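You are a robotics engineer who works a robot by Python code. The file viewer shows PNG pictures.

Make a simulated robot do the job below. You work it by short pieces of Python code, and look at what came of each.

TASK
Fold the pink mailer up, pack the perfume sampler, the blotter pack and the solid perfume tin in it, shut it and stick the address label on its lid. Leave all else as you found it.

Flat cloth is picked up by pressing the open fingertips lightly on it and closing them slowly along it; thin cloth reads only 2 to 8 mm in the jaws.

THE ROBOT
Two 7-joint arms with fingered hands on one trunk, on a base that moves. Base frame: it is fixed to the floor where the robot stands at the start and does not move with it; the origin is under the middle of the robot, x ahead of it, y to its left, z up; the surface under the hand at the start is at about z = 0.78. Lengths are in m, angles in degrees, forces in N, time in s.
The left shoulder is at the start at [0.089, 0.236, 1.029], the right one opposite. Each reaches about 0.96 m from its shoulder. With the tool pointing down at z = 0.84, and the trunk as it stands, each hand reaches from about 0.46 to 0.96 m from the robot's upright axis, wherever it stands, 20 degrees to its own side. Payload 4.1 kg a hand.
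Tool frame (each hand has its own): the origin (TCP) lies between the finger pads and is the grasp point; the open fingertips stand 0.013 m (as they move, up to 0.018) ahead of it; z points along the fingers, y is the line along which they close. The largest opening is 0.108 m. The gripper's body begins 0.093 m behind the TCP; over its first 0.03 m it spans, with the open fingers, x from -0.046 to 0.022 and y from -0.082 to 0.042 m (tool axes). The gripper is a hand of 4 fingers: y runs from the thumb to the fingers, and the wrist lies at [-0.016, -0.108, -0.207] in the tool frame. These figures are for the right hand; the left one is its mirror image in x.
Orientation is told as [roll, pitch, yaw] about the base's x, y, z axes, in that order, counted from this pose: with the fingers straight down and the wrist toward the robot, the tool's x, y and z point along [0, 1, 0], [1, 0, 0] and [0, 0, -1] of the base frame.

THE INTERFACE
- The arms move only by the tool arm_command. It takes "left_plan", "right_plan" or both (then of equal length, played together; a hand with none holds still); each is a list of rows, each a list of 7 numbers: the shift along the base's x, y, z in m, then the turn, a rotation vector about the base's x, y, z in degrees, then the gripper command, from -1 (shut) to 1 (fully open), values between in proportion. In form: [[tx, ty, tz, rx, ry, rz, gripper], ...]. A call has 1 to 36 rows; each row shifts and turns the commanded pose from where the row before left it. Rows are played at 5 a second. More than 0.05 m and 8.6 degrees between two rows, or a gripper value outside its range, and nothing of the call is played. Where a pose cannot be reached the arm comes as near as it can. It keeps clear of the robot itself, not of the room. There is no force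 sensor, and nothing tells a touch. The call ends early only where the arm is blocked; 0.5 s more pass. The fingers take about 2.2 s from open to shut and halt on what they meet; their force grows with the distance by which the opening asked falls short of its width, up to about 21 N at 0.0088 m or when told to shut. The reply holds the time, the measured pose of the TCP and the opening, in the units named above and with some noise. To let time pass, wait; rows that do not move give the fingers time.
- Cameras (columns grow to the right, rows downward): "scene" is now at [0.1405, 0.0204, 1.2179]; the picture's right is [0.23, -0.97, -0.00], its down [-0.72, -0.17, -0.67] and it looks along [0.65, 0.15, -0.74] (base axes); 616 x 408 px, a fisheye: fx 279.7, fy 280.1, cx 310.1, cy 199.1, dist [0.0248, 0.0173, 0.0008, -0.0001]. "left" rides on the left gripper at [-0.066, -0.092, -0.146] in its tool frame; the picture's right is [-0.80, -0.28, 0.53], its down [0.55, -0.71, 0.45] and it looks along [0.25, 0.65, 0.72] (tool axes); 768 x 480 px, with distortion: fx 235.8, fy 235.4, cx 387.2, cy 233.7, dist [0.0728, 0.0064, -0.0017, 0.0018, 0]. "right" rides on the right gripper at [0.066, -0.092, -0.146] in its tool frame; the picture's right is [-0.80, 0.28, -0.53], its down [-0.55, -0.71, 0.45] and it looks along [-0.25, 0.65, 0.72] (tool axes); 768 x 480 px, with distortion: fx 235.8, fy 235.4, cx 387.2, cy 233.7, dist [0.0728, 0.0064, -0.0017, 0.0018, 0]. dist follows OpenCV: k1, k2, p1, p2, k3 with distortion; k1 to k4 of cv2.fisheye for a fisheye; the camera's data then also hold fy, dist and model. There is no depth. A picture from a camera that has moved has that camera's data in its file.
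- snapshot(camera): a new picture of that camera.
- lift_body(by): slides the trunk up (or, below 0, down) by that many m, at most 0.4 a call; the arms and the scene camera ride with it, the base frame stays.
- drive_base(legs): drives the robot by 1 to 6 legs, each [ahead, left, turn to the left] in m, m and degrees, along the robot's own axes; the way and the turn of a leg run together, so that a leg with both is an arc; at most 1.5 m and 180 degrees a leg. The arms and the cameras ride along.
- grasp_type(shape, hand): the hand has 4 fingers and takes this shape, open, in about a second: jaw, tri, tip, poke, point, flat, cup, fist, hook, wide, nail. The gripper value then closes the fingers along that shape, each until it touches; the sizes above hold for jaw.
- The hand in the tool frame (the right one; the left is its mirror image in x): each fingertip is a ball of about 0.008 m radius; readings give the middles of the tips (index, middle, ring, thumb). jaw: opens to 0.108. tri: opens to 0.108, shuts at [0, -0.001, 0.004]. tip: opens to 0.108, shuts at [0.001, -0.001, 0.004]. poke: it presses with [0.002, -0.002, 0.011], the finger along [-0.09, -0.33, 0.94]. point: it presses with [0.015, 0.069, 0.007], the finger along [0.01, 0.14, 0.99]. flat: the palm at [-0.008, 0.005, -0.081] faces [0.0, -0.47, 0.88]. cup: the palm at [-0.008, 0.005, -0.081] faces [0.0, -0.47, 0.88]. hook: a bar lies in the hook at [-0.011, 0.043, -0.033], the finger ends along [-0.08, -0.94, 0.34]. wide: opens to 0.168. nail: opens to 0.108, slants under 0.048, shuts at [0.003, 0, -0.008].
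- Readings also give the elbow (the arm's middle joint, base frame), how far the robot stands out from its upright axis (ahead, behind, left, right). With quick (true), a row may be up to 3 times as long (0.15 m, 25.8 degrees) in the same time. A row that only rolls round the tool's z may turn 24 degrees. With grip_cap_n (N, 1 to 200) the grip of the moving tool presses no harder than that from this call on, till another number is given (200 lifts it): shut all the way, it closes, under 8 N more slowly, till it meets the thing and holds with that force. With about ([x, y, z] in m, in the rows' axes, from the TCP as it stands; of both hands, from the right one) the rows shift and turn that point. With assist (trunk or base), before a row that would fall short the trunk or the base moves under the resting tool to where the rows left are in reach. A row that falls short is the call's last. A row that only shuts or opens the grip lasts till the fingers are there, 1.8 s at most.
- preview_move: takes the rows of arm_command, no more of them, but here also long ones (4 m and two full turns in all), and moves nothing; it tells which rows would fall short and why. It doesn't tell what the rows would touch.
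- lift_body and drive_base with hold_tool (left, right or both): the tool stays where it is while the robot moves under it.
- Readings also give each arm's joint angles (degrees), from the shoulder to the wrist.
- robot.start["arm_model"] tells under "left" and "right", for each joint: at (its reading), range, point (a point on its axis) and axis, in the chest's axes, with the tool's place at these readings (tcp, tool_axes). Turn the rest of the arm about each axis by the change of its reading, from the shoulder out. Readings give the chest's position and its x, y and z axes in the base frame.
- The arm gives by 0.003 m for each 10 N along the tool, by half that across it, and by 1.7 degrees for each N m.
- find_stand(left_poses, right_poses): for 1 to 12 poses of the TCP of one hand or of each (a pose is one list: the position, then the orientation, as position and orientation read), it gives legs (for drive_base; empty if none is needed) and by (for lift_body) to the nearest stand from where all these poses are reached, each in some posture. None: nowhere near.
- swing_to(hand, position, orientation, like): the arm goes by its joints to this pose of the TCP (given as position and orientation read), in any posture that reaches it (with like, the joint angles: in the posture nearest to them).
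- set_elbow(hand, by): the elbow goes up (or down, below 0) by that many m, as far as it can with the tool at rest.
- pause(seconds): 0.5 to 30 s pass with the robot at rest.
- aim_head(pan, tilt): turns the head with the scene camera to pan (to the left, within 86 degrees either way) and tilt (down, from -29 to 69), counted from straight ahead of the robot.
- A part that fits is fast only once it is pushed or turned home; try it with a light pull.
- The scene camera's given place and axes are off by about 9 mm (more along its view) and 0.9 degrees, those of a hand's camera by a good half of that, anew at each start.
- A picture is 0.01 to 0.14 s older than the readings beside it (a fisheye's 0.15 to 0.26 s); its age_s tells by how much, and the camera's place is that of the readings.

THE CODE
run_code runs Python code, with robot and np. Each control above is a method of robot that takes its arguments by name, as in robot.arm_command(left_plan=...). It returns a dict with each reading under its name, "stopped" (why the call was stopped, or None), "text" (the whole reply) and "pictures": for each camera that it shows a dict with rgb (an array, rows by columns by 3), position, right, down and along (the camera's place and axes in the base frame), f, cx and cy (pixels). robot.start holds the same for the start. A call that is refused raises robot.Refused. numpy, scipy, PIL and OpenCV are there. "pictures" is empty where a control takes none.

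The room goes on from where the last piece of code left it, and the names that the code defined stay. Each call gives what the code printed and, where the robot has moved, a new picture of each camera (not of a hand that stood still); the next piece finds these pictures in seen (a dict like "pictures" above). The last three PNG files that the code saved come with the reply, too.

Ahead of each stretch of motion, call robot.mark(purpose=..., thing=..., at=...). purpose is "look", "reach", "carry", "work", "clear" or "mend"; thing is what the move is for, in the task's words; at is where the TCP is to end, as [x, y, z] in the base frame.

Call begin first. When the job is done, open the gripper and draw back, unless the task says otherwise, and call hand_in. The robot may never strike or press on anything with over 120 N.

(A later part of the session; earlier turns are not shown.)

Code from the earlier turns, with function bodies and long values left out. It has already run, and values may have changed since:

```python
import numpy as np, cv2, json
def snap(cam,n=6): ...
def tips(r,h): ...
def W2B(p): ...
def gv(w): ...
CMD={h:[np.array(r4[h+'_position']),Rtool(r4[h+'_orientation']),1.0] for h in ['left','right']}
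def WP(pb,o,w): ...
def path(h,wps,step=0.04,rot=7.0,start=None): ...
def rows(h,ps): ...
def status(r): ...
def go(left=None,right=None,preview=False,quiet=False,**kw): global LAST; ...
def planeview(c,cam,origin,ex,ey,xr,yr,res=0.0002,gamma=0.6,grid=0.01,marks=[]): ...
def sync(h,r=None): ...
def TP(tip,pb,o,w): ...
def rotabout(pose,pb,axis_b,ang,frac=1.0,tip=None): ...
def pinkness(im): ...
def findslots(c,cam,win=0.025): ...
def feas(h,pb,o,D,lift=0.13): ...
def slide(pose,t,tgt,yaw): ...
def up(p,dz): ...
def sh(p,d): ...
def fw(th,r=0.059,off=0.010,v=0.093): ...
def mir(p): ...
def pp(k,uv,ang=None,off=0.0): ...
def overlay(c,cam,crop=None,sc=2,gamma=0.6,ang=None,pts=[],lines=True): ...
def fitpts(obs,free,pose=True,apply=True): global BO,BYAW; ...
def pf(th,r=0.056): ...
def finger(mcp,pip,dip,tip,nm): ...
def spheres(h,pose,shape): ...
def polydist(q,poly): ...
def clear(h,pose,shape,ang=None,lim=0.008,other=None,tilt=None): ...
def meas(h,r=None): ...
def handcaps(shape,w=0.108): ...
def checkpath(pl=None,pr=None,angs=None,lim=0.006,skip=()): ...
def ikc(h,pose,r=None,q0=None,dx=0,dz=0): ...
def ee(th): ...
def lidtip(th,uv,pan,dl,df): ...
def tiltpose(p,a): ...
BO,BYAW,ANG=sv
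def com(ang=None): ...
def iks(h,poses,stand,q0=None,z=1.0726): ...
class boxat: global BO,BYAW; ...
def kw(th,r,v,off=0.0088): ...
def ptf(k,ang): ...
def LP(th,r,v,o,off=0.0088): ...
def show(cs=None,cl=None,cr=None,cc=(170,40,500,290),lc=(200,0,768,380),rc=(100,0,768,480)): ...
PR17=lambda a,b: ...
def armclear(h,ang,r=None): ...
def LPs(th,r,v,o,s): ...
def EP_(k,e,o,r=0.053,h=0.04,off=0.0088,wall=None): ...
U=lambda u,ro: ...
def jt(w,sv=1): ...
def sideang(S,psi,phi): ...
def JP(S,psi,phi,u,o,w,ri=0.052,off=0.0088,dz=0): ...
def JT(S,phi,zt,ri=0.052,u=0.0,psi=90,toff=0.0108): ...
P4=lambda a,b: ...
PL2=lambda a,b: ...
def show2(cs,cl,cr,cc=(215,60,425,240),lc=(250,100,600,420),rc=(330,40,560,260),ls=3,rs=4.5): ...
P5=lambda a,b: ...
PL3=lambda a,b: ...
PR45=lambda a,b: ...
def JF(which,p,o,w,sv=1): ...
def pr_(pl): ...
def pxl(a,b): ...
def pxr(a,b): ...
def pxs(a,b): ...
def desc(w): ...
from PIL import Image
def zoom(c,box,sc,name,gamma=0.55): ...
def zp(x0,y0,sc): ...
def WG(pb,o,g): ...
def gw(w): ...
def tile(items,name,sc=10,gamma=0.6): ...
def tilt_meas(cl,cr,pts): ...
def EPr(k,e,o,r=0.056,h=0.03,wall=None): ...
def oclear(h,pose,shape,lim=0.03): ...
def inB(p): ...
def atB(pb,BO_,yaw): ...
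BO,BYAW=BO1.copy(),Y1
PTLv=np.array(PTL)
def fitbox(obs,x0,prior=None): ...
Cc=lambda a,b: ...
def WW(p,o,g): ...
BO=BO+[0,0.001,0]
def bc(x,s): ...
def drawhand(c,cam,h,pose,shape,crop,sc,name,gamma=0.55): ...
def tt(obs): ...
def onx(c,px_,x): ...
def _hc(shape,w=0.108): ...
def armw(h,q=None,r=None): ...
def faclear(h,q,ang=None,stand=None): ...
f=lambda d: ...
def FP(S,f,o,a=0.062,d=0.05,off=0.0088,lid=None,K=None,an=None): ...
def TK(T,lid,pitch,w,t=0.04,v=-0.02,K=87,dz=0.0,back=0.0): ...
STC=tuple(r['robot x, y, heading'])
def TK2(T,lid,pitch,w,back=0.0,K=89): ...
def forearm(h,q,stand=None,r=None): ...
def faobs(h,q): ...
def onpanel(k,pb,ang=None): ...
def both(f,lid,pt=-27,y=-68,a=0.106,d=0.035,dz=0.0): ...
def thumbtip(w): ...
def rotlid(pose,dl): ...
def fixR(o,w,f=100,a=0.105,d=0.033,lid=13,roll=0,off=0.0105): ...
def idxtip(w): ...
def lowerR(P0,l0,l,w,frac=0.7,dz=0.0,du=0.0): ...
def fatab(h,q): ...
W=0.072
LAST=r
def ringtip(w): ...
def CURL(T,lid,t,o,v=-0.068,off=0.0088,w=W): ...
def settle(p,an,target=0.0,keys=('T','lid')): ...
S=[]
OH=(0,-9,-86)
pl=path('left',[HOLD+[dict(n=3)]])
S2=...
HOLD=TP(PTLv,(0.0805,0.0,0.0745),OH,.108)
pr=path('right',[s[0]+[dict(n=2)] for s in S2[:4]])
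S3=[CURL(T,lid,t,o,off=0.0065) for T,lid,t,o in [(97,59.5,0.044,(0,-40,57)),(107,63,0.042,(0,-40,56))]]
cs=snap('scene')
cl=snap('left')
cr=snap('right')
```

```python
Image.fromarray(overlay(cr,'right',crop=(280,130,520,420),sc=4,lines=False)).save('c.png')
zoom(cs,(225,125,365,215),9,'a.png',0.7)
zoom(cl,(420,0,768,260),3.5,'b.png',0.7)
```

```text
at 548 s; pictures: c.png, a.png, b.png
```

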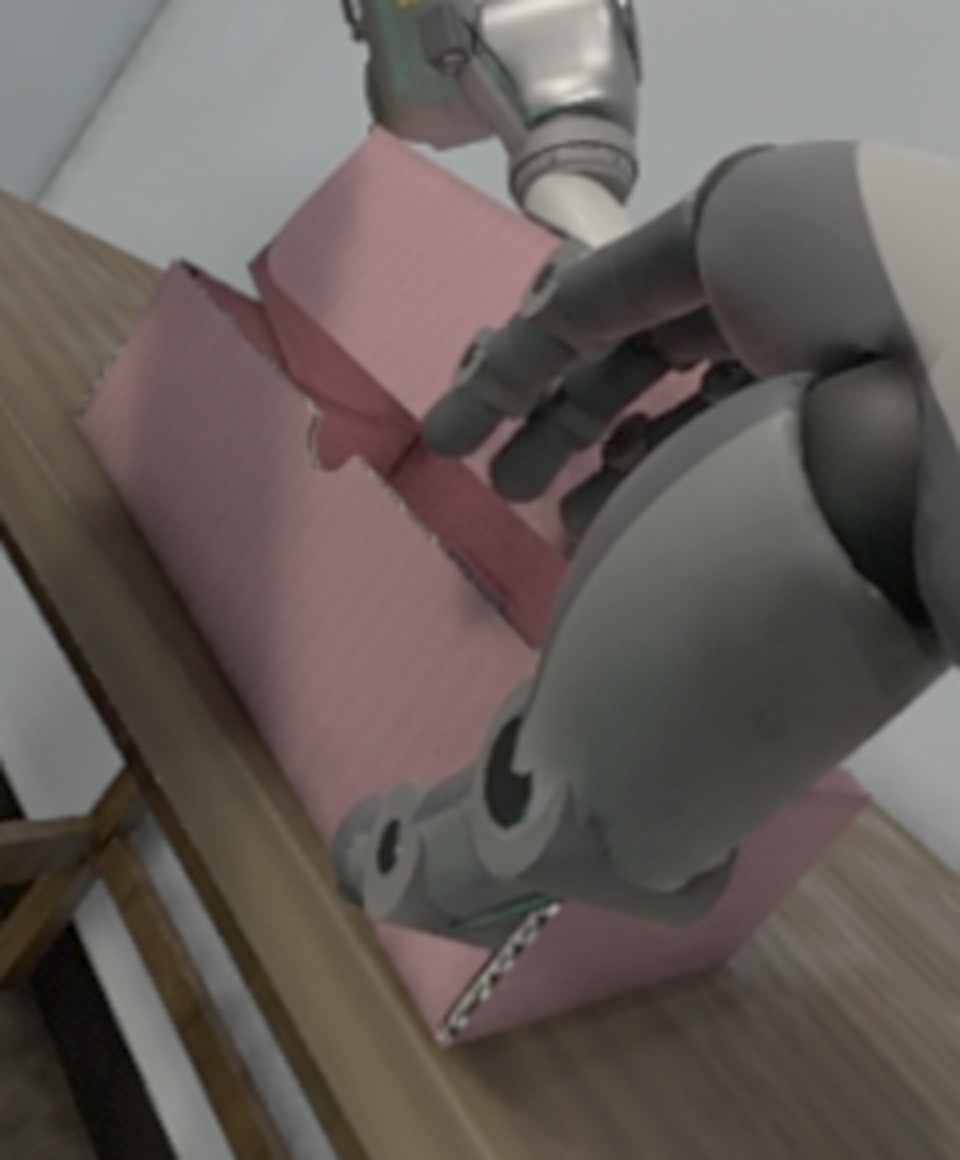

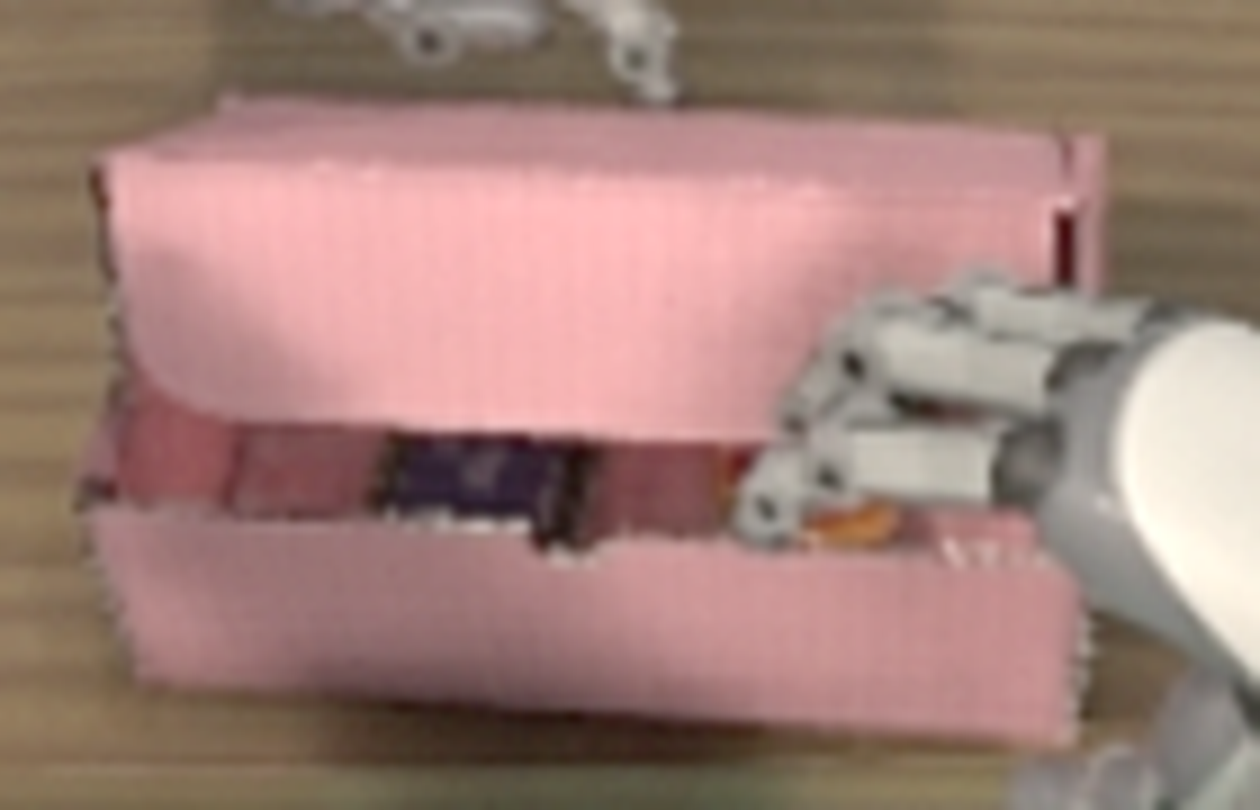

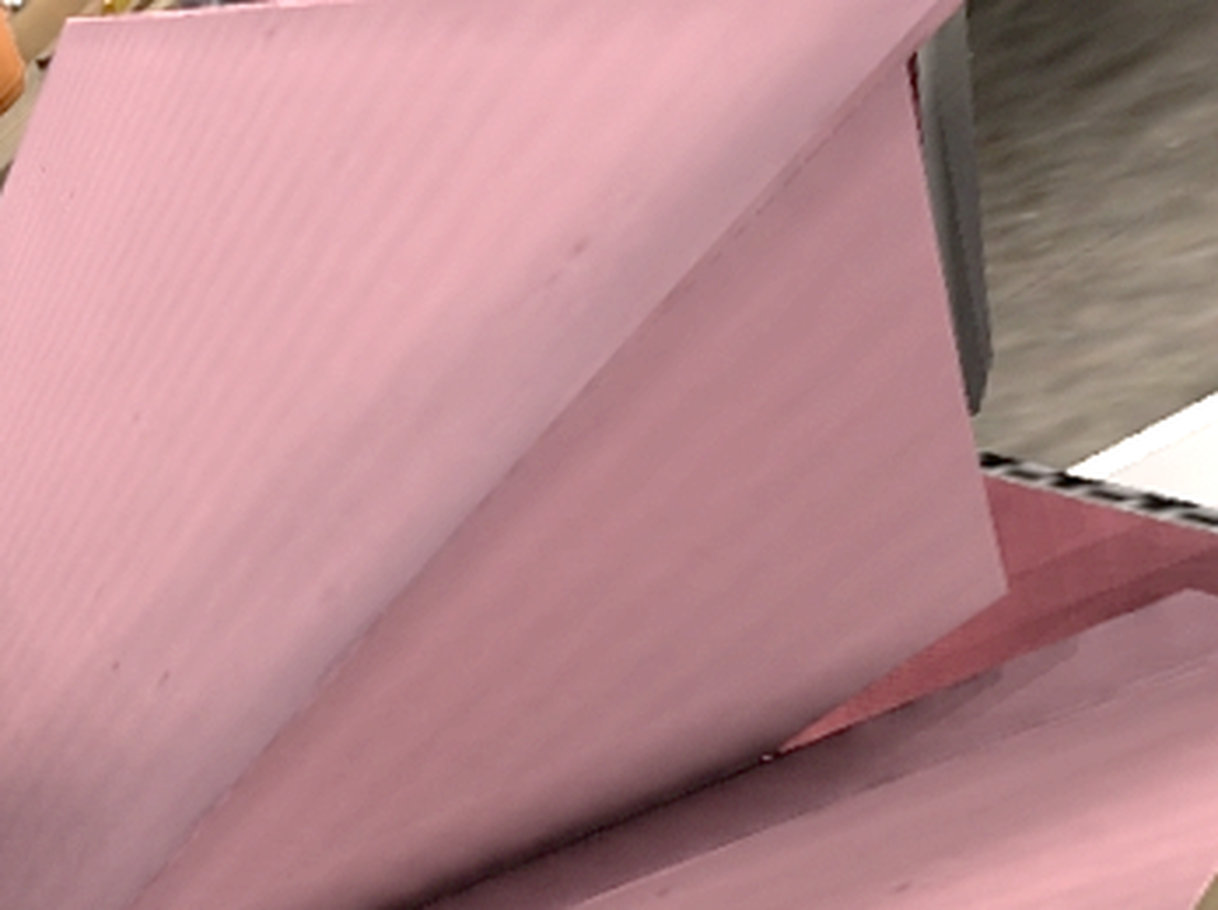

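```python
a=zp(420,0,3.5); b=zp(225,125,9); c=zp(280,130,4)
obs=[(cl,'left','lid',(0.2965,-0.11),a(69,20)),
(cr,'right','T',(0.2965,0.105),c(377,126)),(cr,'right','fL',(0.267,0.1715),c(249,267)),(cr,'right','T',(0.358,0.099),c(271,268)),(cr,'right','oR',(0.078,-0.1915),c(872,798)),(cr,'right','base',(-0.0775,0.1205),c(79,421)),(cr,'right','base',(-0.0775,-0.1205),c(445,1046)),(cr,'right','base',(0.0775,-0.1205),c(722,965)),(cr,'right','F',(-0.1475,0.01),c(318,414)),(cr,'right','F',(-0.1475,-0.01),c(358,456)),
(cs,'scene','base',(-0.0775,-0.1195),b(1072,742)),(cs,'scene','base',(-0.0775,0.1195),b(137,681)),(cs,'scene','T',(0.2965,-0.105),b(1052,204)),(cs,'scene','T',(0.2965,0.105),b(110,158)),(cs,'scene','T',(0.363,0.0),b(590,435)),(cs,'scene','F',(-0.1475,0.01),b(530,525))]
fitpts(obs,['lid','T','F','K'],apply=False)
fitpts(obs,['lid','T','F'])
print('ring',W2B(tips(LAST,'right'))[2],onpanel('T',W2B(tips(LAST,'right'))[2])-[0.2965,0,0],'tip',pp('T',(0.363,0)),'F top',pp('F',(-0.1475,0.05)),'hinge',pp('K',(0.1475,0)))
print(W2B(CMD['right'][0]+CMD['right'][1]@ringtip(W)))
```

```text
shift mm [0.8 0.2] turn -0.5 {'lid': np.float64(54.3), 'T': np.float64(114.4), 'F': np.float64(85.2), 'K': np.float64(93.3)} res [ 0.1 -0.  -0.   0.4 -0.   0.3  0.1 -0.8 -0.1 -1.9 -0.  -0.1 -1.1 -0.4  1.6 -0.6  0.5  1.  -0.7  0.1  0.2  0.1  1.2 -0.5  1.5  0.3  0.5  0.5 -0.2 -0.9  0.7
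  0.3]
shift mm [-2.6  0.3] turn -0.6 {'lid': np.float64(58.9), 'T': np.float64(112.5), 'F': np.float64(87.8)} res [-1.   2.   0.6  1.4  0.9  1.2  0.1 -0.7 -0.6 -1.7 -1.9 -0.7 -3.8  0.6  0.8  0.   0.5  0.9 -0.7 -0.1  0.2  1.4  1.   0.5  1.6  0.1  0.9  0.1 -0.1 -0.7  0.8
  0.3]
ring [-0.0686 -0.0702  0.1003] [ 0.0535 -0.0702 -0.0114] tip [[-0.0595  0.      0.0856]] F top [[-0.0792  0.05    0.0719]] hinge [[0.0777 0.     0.072 ]]
[-0.0649 -0.0687  0.102 ]
at 548 s; pictures: none, as the robot has not moved
```

```python
BO=BO+np.array([0.0034,-0.0001,0]); BYAW+=0.1; ANG.update(lid=54.3,T=114.4,F=85.2,K=93.3)
fitpts(obs,['lid','T','F','K'])
tipL=W2B(CMD['left'][0]+CMD['left'][1]@PTLv); print(tipL,W2B(tips(LAST,'left'))[0],pp('K',(0.1475,0)))
def lidcontact(p):
    Pw,Rr,N=spheres('left',p,'point'); Pb=W2B(Pw); h=pp('K',(0.1475,0))[0]
    du=h[0]-Pb[:,0]; dz=Pb[:,2]-h[2]; rho=np.hypot(du,dz); ex=np.maximum(np.abs(Pb[:,1])-0.111,0)
    re=np.sqrt(np.maximum((Rr+0.0008)**2-ex**2,0)); ok=(re>0)&(rho>0.02)&(rho<0.15+re)&(np.array([n!='i3' for n in N]))
    be=np.degrees(np.arctan2(dz,du)-np.arcsin(np.clip(re/rho,0,1))); be[~ok]=999; i=be.argmin()
    return round(be[i],1),N[i],round(np.sqrt(rho[i]**2-re[i]**2),3),round(Pb[i,1],3)
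for o in [(0,-9,-86),(0,-15,-70),(0,-18,-60),(0,-20,-50),(0,-22,-50),(0,-25,-60),(0,-25,-50),(0,-22,-40),(0,-18,-35),(0,-28,-55)]:
    p=TP(PTLv,tipL,o,.108); c_=lidcontact(p); an=dict(ANG); an['lid']=180-ANG['K']-min(32.4,c_[0])
    print(o,c_,clear('left',p,'point',an,0.02,other=('right',CMD['right'],'jaw')))
```

```text
shift mm [ 0. -0.] turn 0.0 {'lid': np.float64(54.3), 'T': np.float64(114.4), 'F': np.float64(85.2), 'K': np.float64(93.3)} res [ 0.1 -0.  -0.   0.4 -0.   0.3  0.1 -0.8 -0.1 -1.9 -0.  -0.1 -1.1 -0.4  1.6 -0.6  0.5  1.  -0.7  0.1  0.2  0.1  1.2 -0.5  1.5  0.3  0.5  0.5 -0.2 -0.9  0.7
  0.3]
[0.0797 0.0004 0.0745] [0.0781 0.0004 0.0765] [[0.0724 0.     0.0719]]
(0, -9, -86) (np.float64(78.9), np.str_('t1'), np.float64(0.023), np.float64(0.064)) {'K:i3': -1, 'lid:i3': -1, 'K:i2': 8, 'lid:i2': 8, 'lid:t1': 13, 'K:t1': 14, 'lid:t2': 15, 'K:t2': 16}
(0, -15, -70) (np.float64(25.3), np.str_('t1'), np.float64(0.018), np.float64(0.063)) {'K:i3': -1, 'lid:i3': -1, 'lid:t1': 0, 'lid:t2': 2, 'lid:t0': 4, 'K:m2': 6, 'lid:m2': 6, 'K:m3': 7, 'K:i2': 7, 'lid:m3': 7, 'lid:i2': 7, 'fL:t0': 7, 'K:t1': 9, 'K:t2': 10, 'fL:t1': 11, 'sL:t0': 16, 'iL:t0': 16, 'K:m1': 19, 'K:t0': 19, 'lid:m1': 19}
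(0, -18, -60) (np.float64(7.3), np.str_('t1'), np.float64(0.023), np.float64(0.06)) {'K:i3': -1, 'lid:i3': -1, 'lid:t1': 0, 'lid:m2': 0, 'lid:m3': 1, 'lid:t2': 2, 'K:m2': 3, 'K:m3': 4, 'lid:t0': 4, 'K:i2': 7, 'lid:i2': 7, 'K:t2': 10, 'K:r3': 10, 'K:r2': 10, 'lid:r3': 10, 'lid:r2': 10, 'fL:t0': 10, 'K:m1': 13, 'lid:m1': 13, 'K:t1': 14, 'sL:t0': 14, 'iL:t0': 14, 'fL:t1': 14, 'oL:t0': 19, 'sL:t1': 19, 'iL:t1': 19}
(0, -20, -50) (np.float64(-3.5), np.str_('m2'), np.float64(0.018), np.float64(0.07)) {'K:i3': -1, 'lid:i3': -1, 'lid:m2': 0, 'lid:m3': 1, 'lid:t1': 3, 'lid:t2': 5, 'lid:r2': 6, 'K:i2': 7, 'lid:r3': 7, 'lid:i2': 7, 'K:m2': 8, 'lid:t0': 8, 'K:r2': 9, 'K:m1': 10, 'K:r3': 10, 'lid:m1': 10, 'K:m3': 12, 'K:t2': 13, 'K:r1': 16, 'lid:r1': 16, 'sL:t0': 18, 'iL:t0': 18, 'fL:t0': 18, 'fL:r2': 19, 'fL:r3': 20}
(0, -22, -50) (np.float64(-3.1), np.str_('t1'), np.float64(0.031), np.float64(0.055)) {'lid:m2': -3, 'lid:m3': -2, 'K:i3': -1, 'lid:i3': -1, 'lid:t1': 0, 'lid:t2': 2, 'lid:t0': 4, 'lid:r2': 4, 'lid:r3': 5, 'K:i2': 6, 'lid:i2': 6, 'K:r3': 7, 'K:m2': 7, 'K:r2': 7, 'K:m1': 9, 'lid:m1': 9, 'K:m3': 11, 'K:t2': 12, 'K:r1': 14, 'lid:r1': 14, 'sL:t0': 15, 'iL:t0': 15, 'fL:t0': 15, 'fL:r2': 17, 'fL:r3': 18, 'fL:t1': 19, 'sL:r3': 20, 'sL:r2': 20, 'sL:t1': 20, 'iL:r3': 20, 'iL:r2': 20, 'iL:t1': 20}
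(0, -25, -60) (np.float64(-14.3), np.str_('t1'), np.float64(0.02), np.float64(0.061)) {'lid:m2': -6, 'lid:m3': -5, 'K:m2': -3, 'K:m3': -2, 'K:i3': -1, 'lid:i3': -1, 'lid:t1': 0, 'K:r2': 1, 'lid:r2': 1, 'K:r3': 2, 'lid:t2': 2, 'lid:r3': 2, 'sL:t0': 4, 'iL:t0': 4, 'lid:t0': 5, 'K:i2': 6, 'lid:i2': 6, 'K:t2': 7, 'K:m1': 8, 'lid:m1': 8, 'sL:t1': 9, 'iL:t1': 9, 'fL:t0': 9, 'oL:t0': 10, 'K:t1': 11, 'eKL:t0': 11, 'fL:t1': 13, 'fL:r3': 14, 'oL:t1': 15, 'sL:r3': 15, 'iL:r3': 15, 'fL:r2': 15, 'eKL:t1': 16, 'sL:r2': 16, 'iL:r2': 16, 'K:r1': 18, 'lid:r1': 18, 'eKL:r3': 19}
(0, -25, -50) (np.float64(-9.5), np.str_('t1'), np.float64(0.031), np.float64(0.055)) {'lid:m2': -4, 'lid:m3': -3, 'K:i3': -1, 'lid:i3': -1, 'lid:t1': 0, 'lid:r2': 1, 'lid:t2': 2, 'lid:r3': 2, 'K:r2': 4, 'lid:t0': 4, 'K:r3': 5, 'K:m2': 5, 'K:m1': 6, 'K:i2': 6, 'lid:m1': 6, 'lid:i2': 6, 'K:t2': 11, 'K:m3': 11, 'sL:t0': 11, 'iL:t0': 11, 'K:r1': 12, 'lid:r1': 12, 'fL:r2': 15, 'fL:t0': 15, 'fL:r3': 16, 'oL:t0': 17, 'sL:r3': 17, 'sL:t1': 17, 'iL:r3': 17, 'iL:t1': 17, 'sL:r2': 18, 'iL:r2': 18, 'fL:t1': 19, 'eKL:t0': 20}
(0, -22, -40) (np.float64(-6.8), np.str_('m2'), np.float64(0.03), np.float64(0.065)) {'K:i3': -1, 'lid:i3': -1, 'lid:m2': 0, 'lid:m3': 1, 'lid:t1': 3, 'lid:t2': 5, 'K:i2': 6, 'lid:r2': 6, 'lid:i2': 6, 'lid:r3': 7, 'lid:t0': 9, 'lid:m1': 10, 'K:m1': 11, 'K:m2': 12, 'K:r1': 14, 'K:r2': 14, 'lid:r1': 14, 'K:t2': 16, 'K:r3': 19}
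(0, -18, -35) (np.float64(2.1), np.str_('m2'), np.float64(0.036), np.float64(0.061)) {'K:i3': -1, 'lid:i3': -1, 'lid:m2': 0, 'lid:t1': 1, 'lid:m3': 1, 'lid:t2': 3, 'lid:t0': 6, 'K:i2': 7, 'lid:r2': 7, 'lid:i2': 7, 'lid:r3': 8, 'lid:m1': 11, 'K:m1': 15, 'K:m2': 16, 'lid:r1': 17, 'K:r1': 18, 'K:t2': 19, 'K:r2': 19}
(0, -28, -55) (np.float64(-19.1), np.str_('t1'), np.float64(0.025), np.float64(0.058)) {'lid:m2': -7, 'lid:m3': -6, 'K:r2': -4, 'lid:r2': -4, 'K:r3': -3, 'lid:r3': -3, 'K:i3': -1, 'K:m2': -1, 'lid:i3': -1, 'lid:t1': 0, 'lid:t2': 2, 'sL:t0': 3, 'iL:t0': 3, 'K:m1': 4, 'K:m3': 4, 'lid:m1': 4, 'K:i2': 5, 'lid:t0': 5, 'lid:i2': 5, 'K:t2': 8, 'oL:t0': 8, 'sL:t1': 10, 'iL:t1': 10, 'K:r1': 11, 'lid:r1': 11, 'eKL:t0': 11, 'fL:r3': 11, 'fL:t0': 11, 'sL:r3': 12, 'iL:r3': 12, 'fL:r2': 12, 'K:t1': 15, 'eKL:t1': 16, 'sL:r2': 16, 'iL:r2': 16, 'fL:t1': 16, 'eKL:r3': 17, 'oL:r3': 17, 'oL:t1': 17, 'eKL:r2': 20}
at 548 s; pictures: none, as the robot has not moved
```

```python
from scipy.optimize import brentq
for roll in [0,-15,15]:
  for yaw in [-60,-45,-35,-25]:
    out=[]
    for be in [33,24,16]:
        try:
            pt=brentq(lambda p_: lidcontact(TP(PTLv,tipL,(roll,p_,yaw),.108))[0]-be,-30,25,xtol=0.05)
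        except Exception as e: out.append(None); continue
        p=TP(PTLv,tipL,(roll,pt,yaw),.108); c_=lidcontact(p); an=dict(ANG); an['lid']=180-ANG['K']-be
        cc={k:v for k,v in clear('left',p,'point',an,0.03,other=('right',CMD['right'],'jaw')).items() if 'cam' in k or 'HAND' in k or 'wrist' in k or 'flange' in k}
        out.append((round(pt,1),str(c_[1]),float(c_[2]),float(c_[3]),cc))
    print(roll,yaw,out)
```

```text
0 -60 [(-7.0, 't1', 0.032, 0.057, {}), (-11.4, 't1', 0.028, 0.058, {}), (-14.8, 't1', 0.026, 0.059, {})]
0 -45 [(-0.1, 't1', 0.045, 0.045, {}), (-6.3, 't1', 0.042, 0.048, {}), (-11.4, 't1', 0.04, 0.049, {})]
0 -35 [(3.4, 't1', 0.052, 0.037, {}), (-3.6, 't1', 0.049, 0.039, {}), (-9.5, 't1', 0.047, 0.041, {})]
0 -25 [(6.1, 't1', 0.057, 0.028, {}), (-1.5, 't1', 0.055, 0.03, {}), (-8.0, 't1', 0.053, 0.031, {})]
-15 -60 [(-9.0, 't1', 0.023, 0.061, {}), (-12.2, 't1', 0.02, 0.062, {}), (-14.7, 't1', 0.018, 0.063, {})]
-15 -45 [(-1.3, 't1', 0.039, 0.052, {}), (-5.8, 'm2', 0.023, 0.069, {}), (-8.5, 'm2', 0.021, 0.07, {})]
-15 -35 [(3.2, 'm2', 0.037, 0.062, {}), (-1.7, 'm2', 0.034, 0.063, {}), (-5.8, 'm2', 0.033, 0.064, {})]
-15 -25 [(8.1, 'm2', 0.047, 0.054, {}), (1.9, 'm2', 0.044, 0.056, {}), (-3.3, 'm2', 0.043, 0.056, {})]
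15 -60 [(-3.2, 't1', 0.039, 0.051, {}), (-8.7, 't1', 0.036, 0.053, {}), (-13.1, 't1', 0.033, 0.055, {})]
15 -45 [(2.8, 't1', 0.051, 0.038, {}), (-4.2, 't1', 0.048, 0.041, {}), (-10.0, 't1', 0.046, 0.043, {})]
15 -35 [(5.8, 't1', 0.056, 0.029, {}), (-2.0, 't1', 0.054, 0.032, {}), (-8.4, 't1', 0.052, 0.033, {})]
15 -25 [(7.8, 't1', 0.06, 0.02, {}), (-0.3, 't1', 0.058, 0.022, {}), (-7.2, 't1', 0.057, 0.023, {})]
at 548 s; pictures: none, as the robot has not moved
```

```python
def LH(o,dp=(0,0,0)): return TP(PTLv,tipL+np.array(dp),o,.108)
wl=[LH((8,-2,-65)),LH((15,3.5,-45)),LH((15,-1,-45))+[dict(n=2)],LH((15,-5.5,-45))+[dict(n=2)]]
pl=path('left',wl,rot=7)
for p,q in zip(pl,iks('left',pl,STC)): print(lidcontact(p),q[0],q[2],faclear('left',q[0],ANG,STC),{k:v for k,v in clear('left',p,'point',ANG,0.035,other=('right',CMD['right'],'jaw')).items() if 'cam' in k or 'HAND' in k})
def CURLb(T,be,t,o,off=0.0068): return CURL(T,180-ANG['K']-be,t,o,off=off)
S4=[CURLb(113,28.5,0.048,(0,-40,56)),CURLb(111,24.5,0.042,(0,-40,56))]
for p,an in S4: print(W2B(p[0]+p[1]@ringtip(W)),pp('T',(0.363,0),an),clear('right',p,'jaw',an,0.012))
print(W2B(CMD['right'][0]+CMD['right'][1]@ringtip(W)))
go(left=pl,preview=True);
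```

```text
(np.float64(64.4), np.str_('t1'), np.float64(0.025), np.float64(0.062)) [  88   49 -105   69  -21   46   95] 41 ('lid', 137) {}
(np.float64(54.5), np.str_('t1'), np.float64(0.027), np.float64(0.059)) [ 86  52 -99  74 -34  42 108] 48 ('lid', 127) {}
(np.float64(47.6), np.str_('t1'), np.float64(0.031), np.float64(0.057)) [ 87  54 -99  79 -43  36 119] 48 ('lid', 113) {}
(np.float64(42.6), np.str_('t1'), np.float64(0.036), np.float64(0.055)) [  91   55 -104   84  -49   30  130] 41 ('lid', 97) {}
(np.float64(39.6), np.str_('t1'), np.float64(0.04), np.float64(0.05)) [  99   54 -113   87  -52   24  141] 31 ('lid', 98) {}
(np.float64(37.2), np.str_('t1'), np.float64(0.043), np.float64(0.046)) [ 109   50 -127   91  -47   15  146] 19 ('lid', 92) {}
(np.float64(35.3), np.str_('t1'), np.float64(0.047), np.float64(0.042)) [ 119   44 -143   98  -24    3  136] 3 ('lid', 92) {}
(np.float64(33.8), np.str_('t1'), np.float64(0.051), np.float64(0.038)) [ 123   41 -145  108   17   -9  101] 2 ('lid', 75) {}
(np.float64(31.1), np.str_('t1'), np.float64(0.05), np.float64(0.039)) [ 106   53 -120  115   46  -30   59] 27 ('lid', 61) {}
(np.float64(28.2), np.str_('t1'), np.float64(0.049), np.float64(0.04)) [ 89  57 -97 117  48 -43  46] 27 ('T', 64) {}
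(np.float64(25.3), np.str_('t1'), np.float64(0.048), np.float64(0.041)) [ 80  57 -87 118  46 -48  42] 26 ('T', 60) {}
(np.float64(22.3), np.str_('t1'), np.float64(0.047), np.float64(0.041)) [ 74  57 -80 118  43 -50  40] 25 ('T', 59) {}
[-0.0699 -0.068   0.0959] [[-0.0649  0.      0.0768]] {'T:r3': -2, 'T:r2': 0, 'T:r1': 9, 'lid:r1': 10, 'T:m3': 11, 'T:m2': 11, 'lid:r2': 12}
[-0.0725 -0.068   0.0922] [[-0.0672  0.      0.0673]] {'T:r3': -2, 'T:r2': 0, 'lid:r1': 8, 'lid:r2': 8, 'T:r1': 8, 'F:m3': 9, 'T:m3': 11, 'T:m2': 11}
[-0.0684 -0.0689  0.102 ]
12 rows; every row is in reach
left fingertips at the last pose, as now bent (base frame): [[0.493, 0.389, 0.855], [0.45, 0.458, 0.912], [0.458, 0.471, 0.921], [0.468, 0.416, 0.879]]
at 548 s; pictures: scene
```

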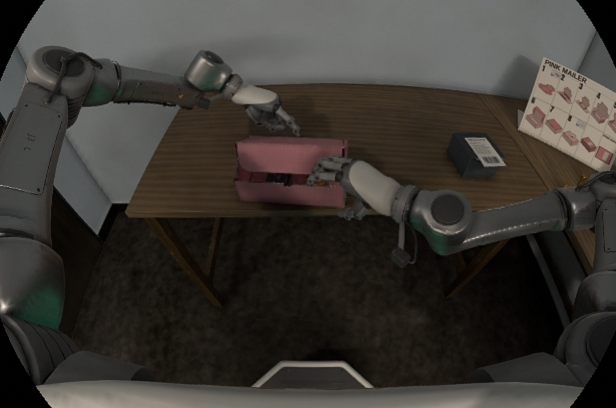

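```python
robot.mark(purpose='work',thing='lid of the pink mailer',at=[float(x) for x in pl[-1][0]])
r=go(left=pl[:8]); print(r['left_elbow'])
cs=snap('scene');cl=snap('left');cr=snap('right')
show(cs,cl,None)
Image.fromarray(overlay(cr,'right',crop=(280,130,520,420),sc=4)).save('c.png')
```

```text
left B [0.0414 0.0573 0.0833] o [ 15.1   2.8 -44.4] err mm [-0.6 -1.1  1.4] deg 0.9 w 0.1038 
    idx [ 0.0801 -0.0009  0.0754] th [0.0548 0.0193 0.1063] tool [-0.0151, 0.0687, 0.0006] [-0.0107, 0.035, -0.0285] q [ 124   43 -147  110   16  -11  102]
right B [-0.1132 -0.0829  0.0751] o [  0.2 -40.2  56.4] err mm [-3.  -1.7  1.1] deg 0.3 w 0.0724 
    idx [-0.0999 -0.0483  0.0995] th [-0.1263 -0.1123  0.044 ] tool [0.0081, 0.0434, 0.0047] [-0.0054, -0.0443, 0.0032] q [ 60  66 -94 133 -41 -35 110]
[0.2075, 0.6832, 1.3133]
at 550 s; pictures: scene, left, a.png, b.png, c.png
```

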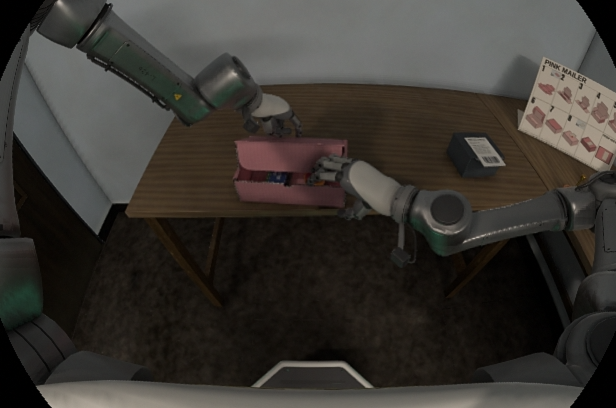

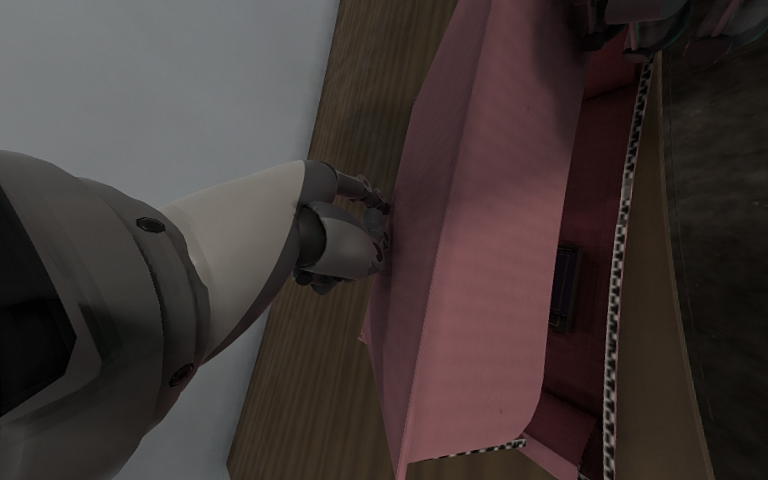

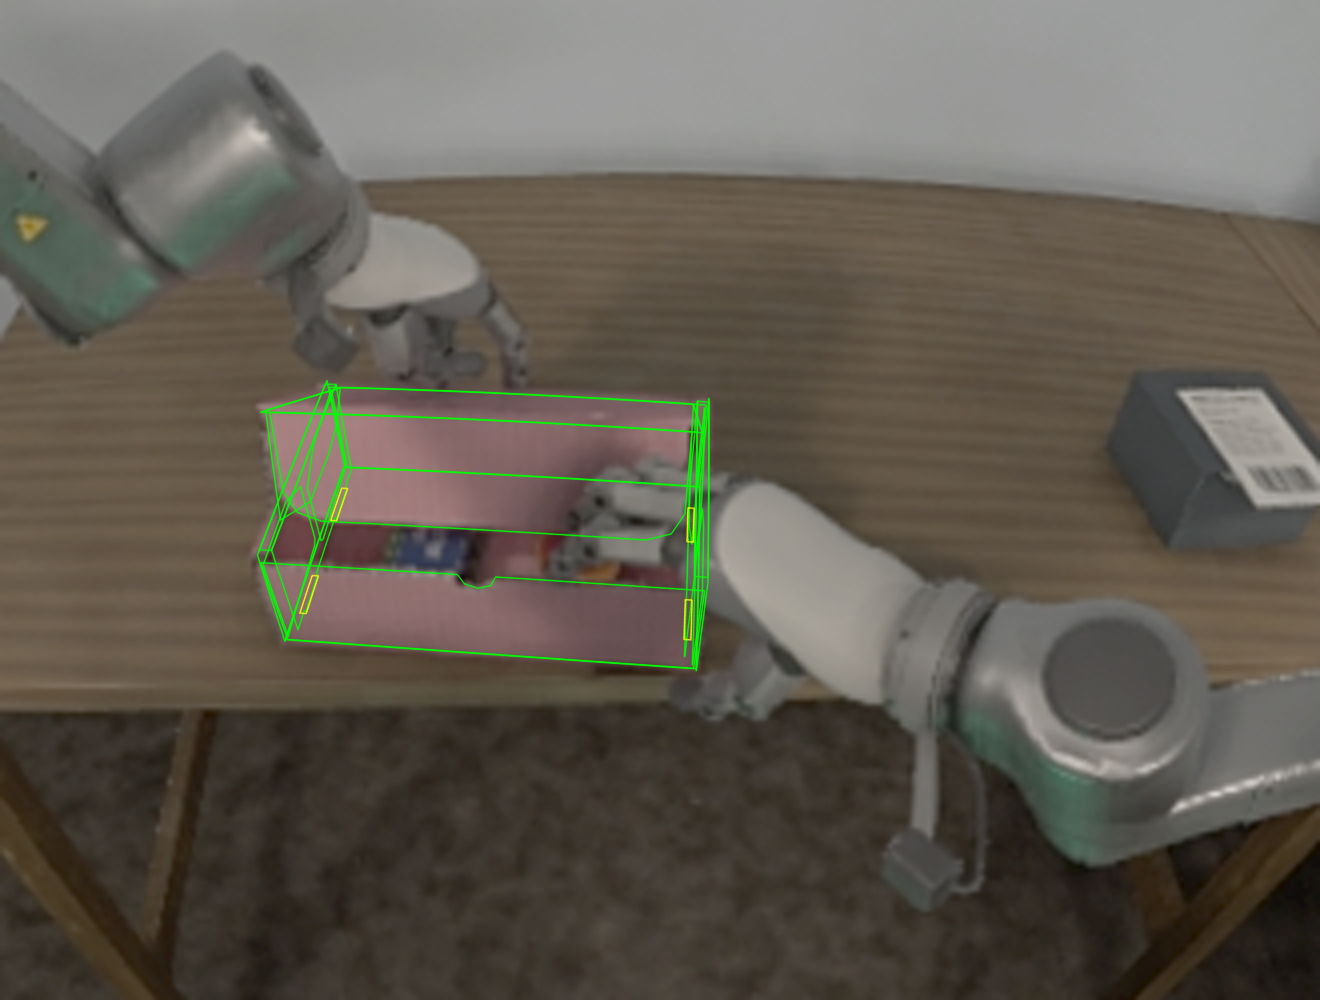

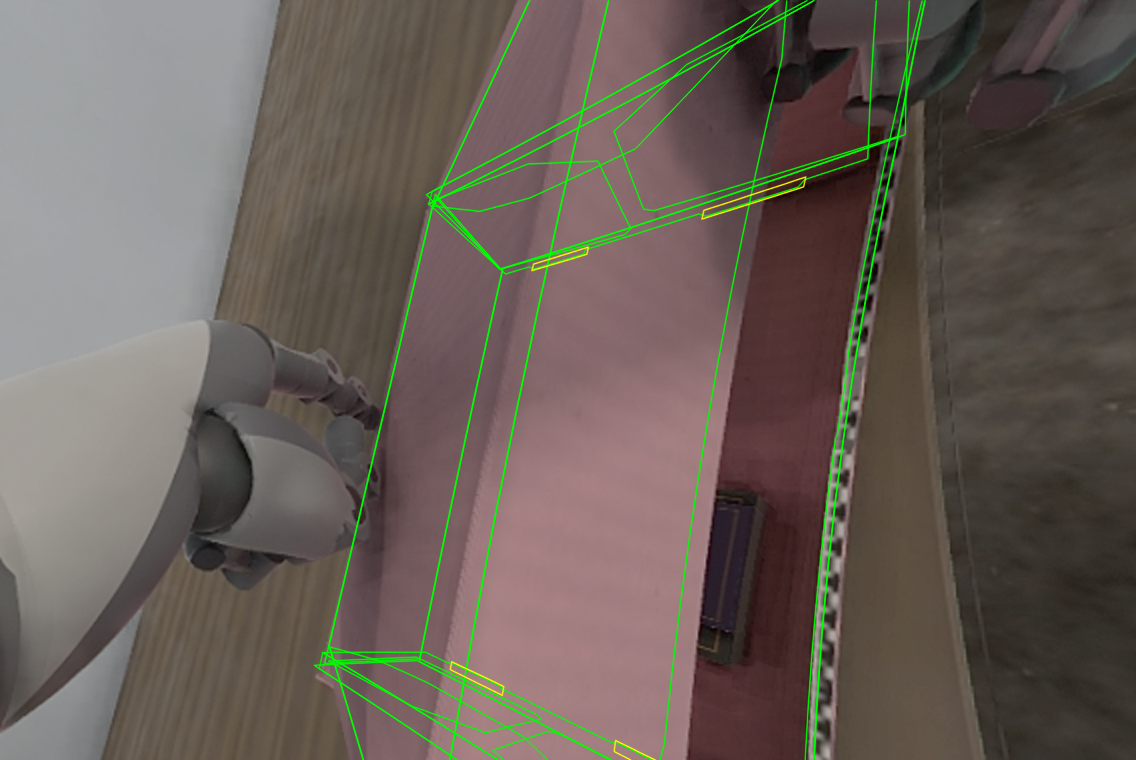

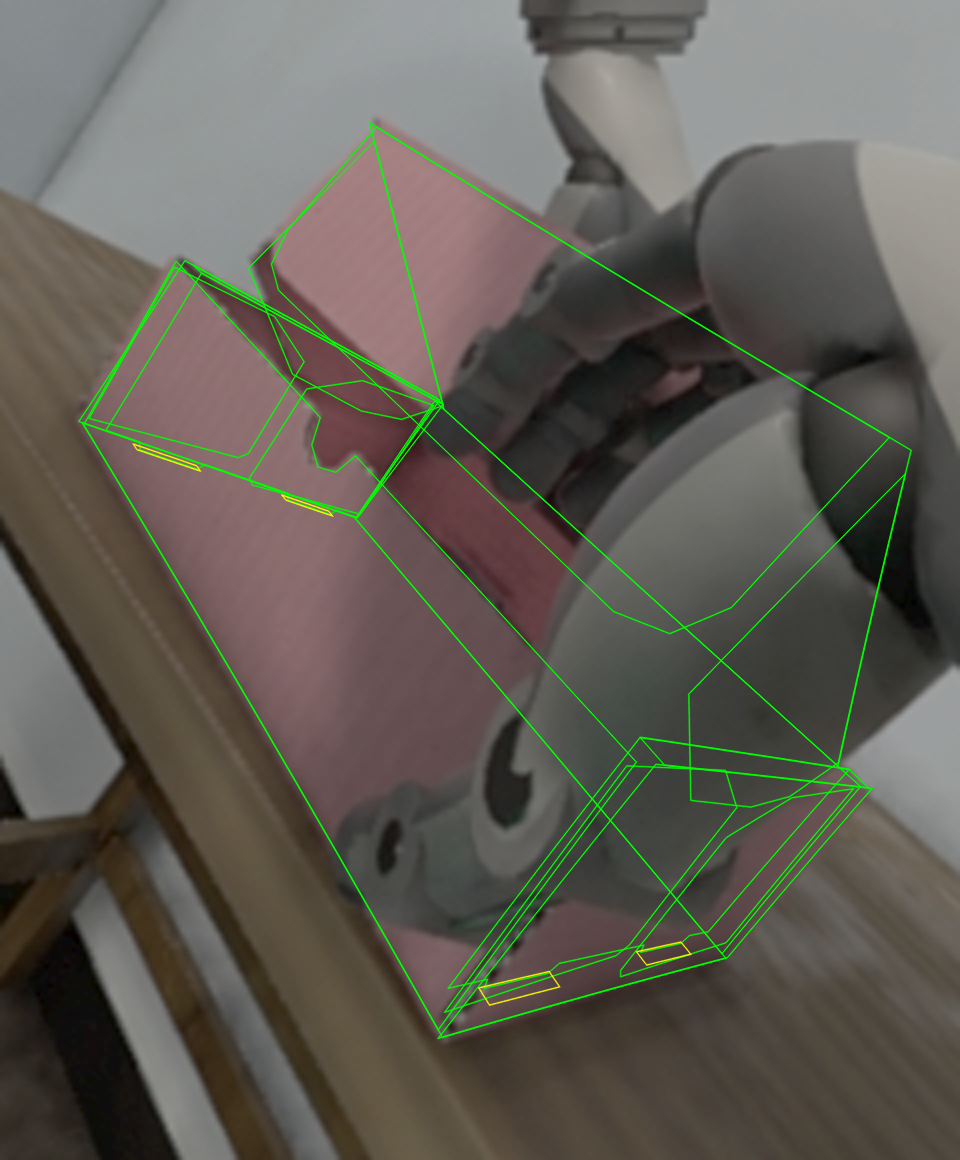

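```python
pl2=pl[8:]+path('left',[LH((15,-8,-45))+[dict(n=2)]],start=pl[-1])
pr2=[CMD['right']]*3+path('right',[S4[0][0],S4[1][0]+[dict(n=2)]])
r=go(pl2,pr2); print(r['left_elbow'])
ANG.update(lid=180-93.3-21,T=109)
cs=snap('scene');cl=snap('left');cr=snap('right')
show(cs,cl,None)
Image.fromarray(overlay(cr,'right',crop=(280,130,520,420),sc=4)).save('c.png')
```

```text
left B [0.0416 0.0572 0.0721] o [ 15.   -8.5 -44.5] err mm [-0.4 -1.2  3.9] deg 0.7 w 0.0001 
    idx [ 0.078  -0.0005  0.0777] th [0.051  0.0219 0.1043] tool [-0.0162, 0.0665, 0.0001] [-0.0109, 0.0359, -0.0311] q [ 110   54 -133  114    5  -22   99]
right B [-0.1175 -0.0809  0.0648] o [  0.1 -40.   56.1] err mm [-3.2 -0.9  0.6] deg 0.2 w 0.0724 
    idx [-0.104  -0.0463  0.0891] th [-0.1308 -0.1103  0.0339] tool [0.0081, 0.0434, 0.0047] [-0.0054, -0.0443, 0.0032] q [ 60  65 -95 133 -42 -36 111]
[0.2112, 0.7685, 1.2468]
at 551 s; pictures: scene, right, left, a.png, b.png, c.png
```

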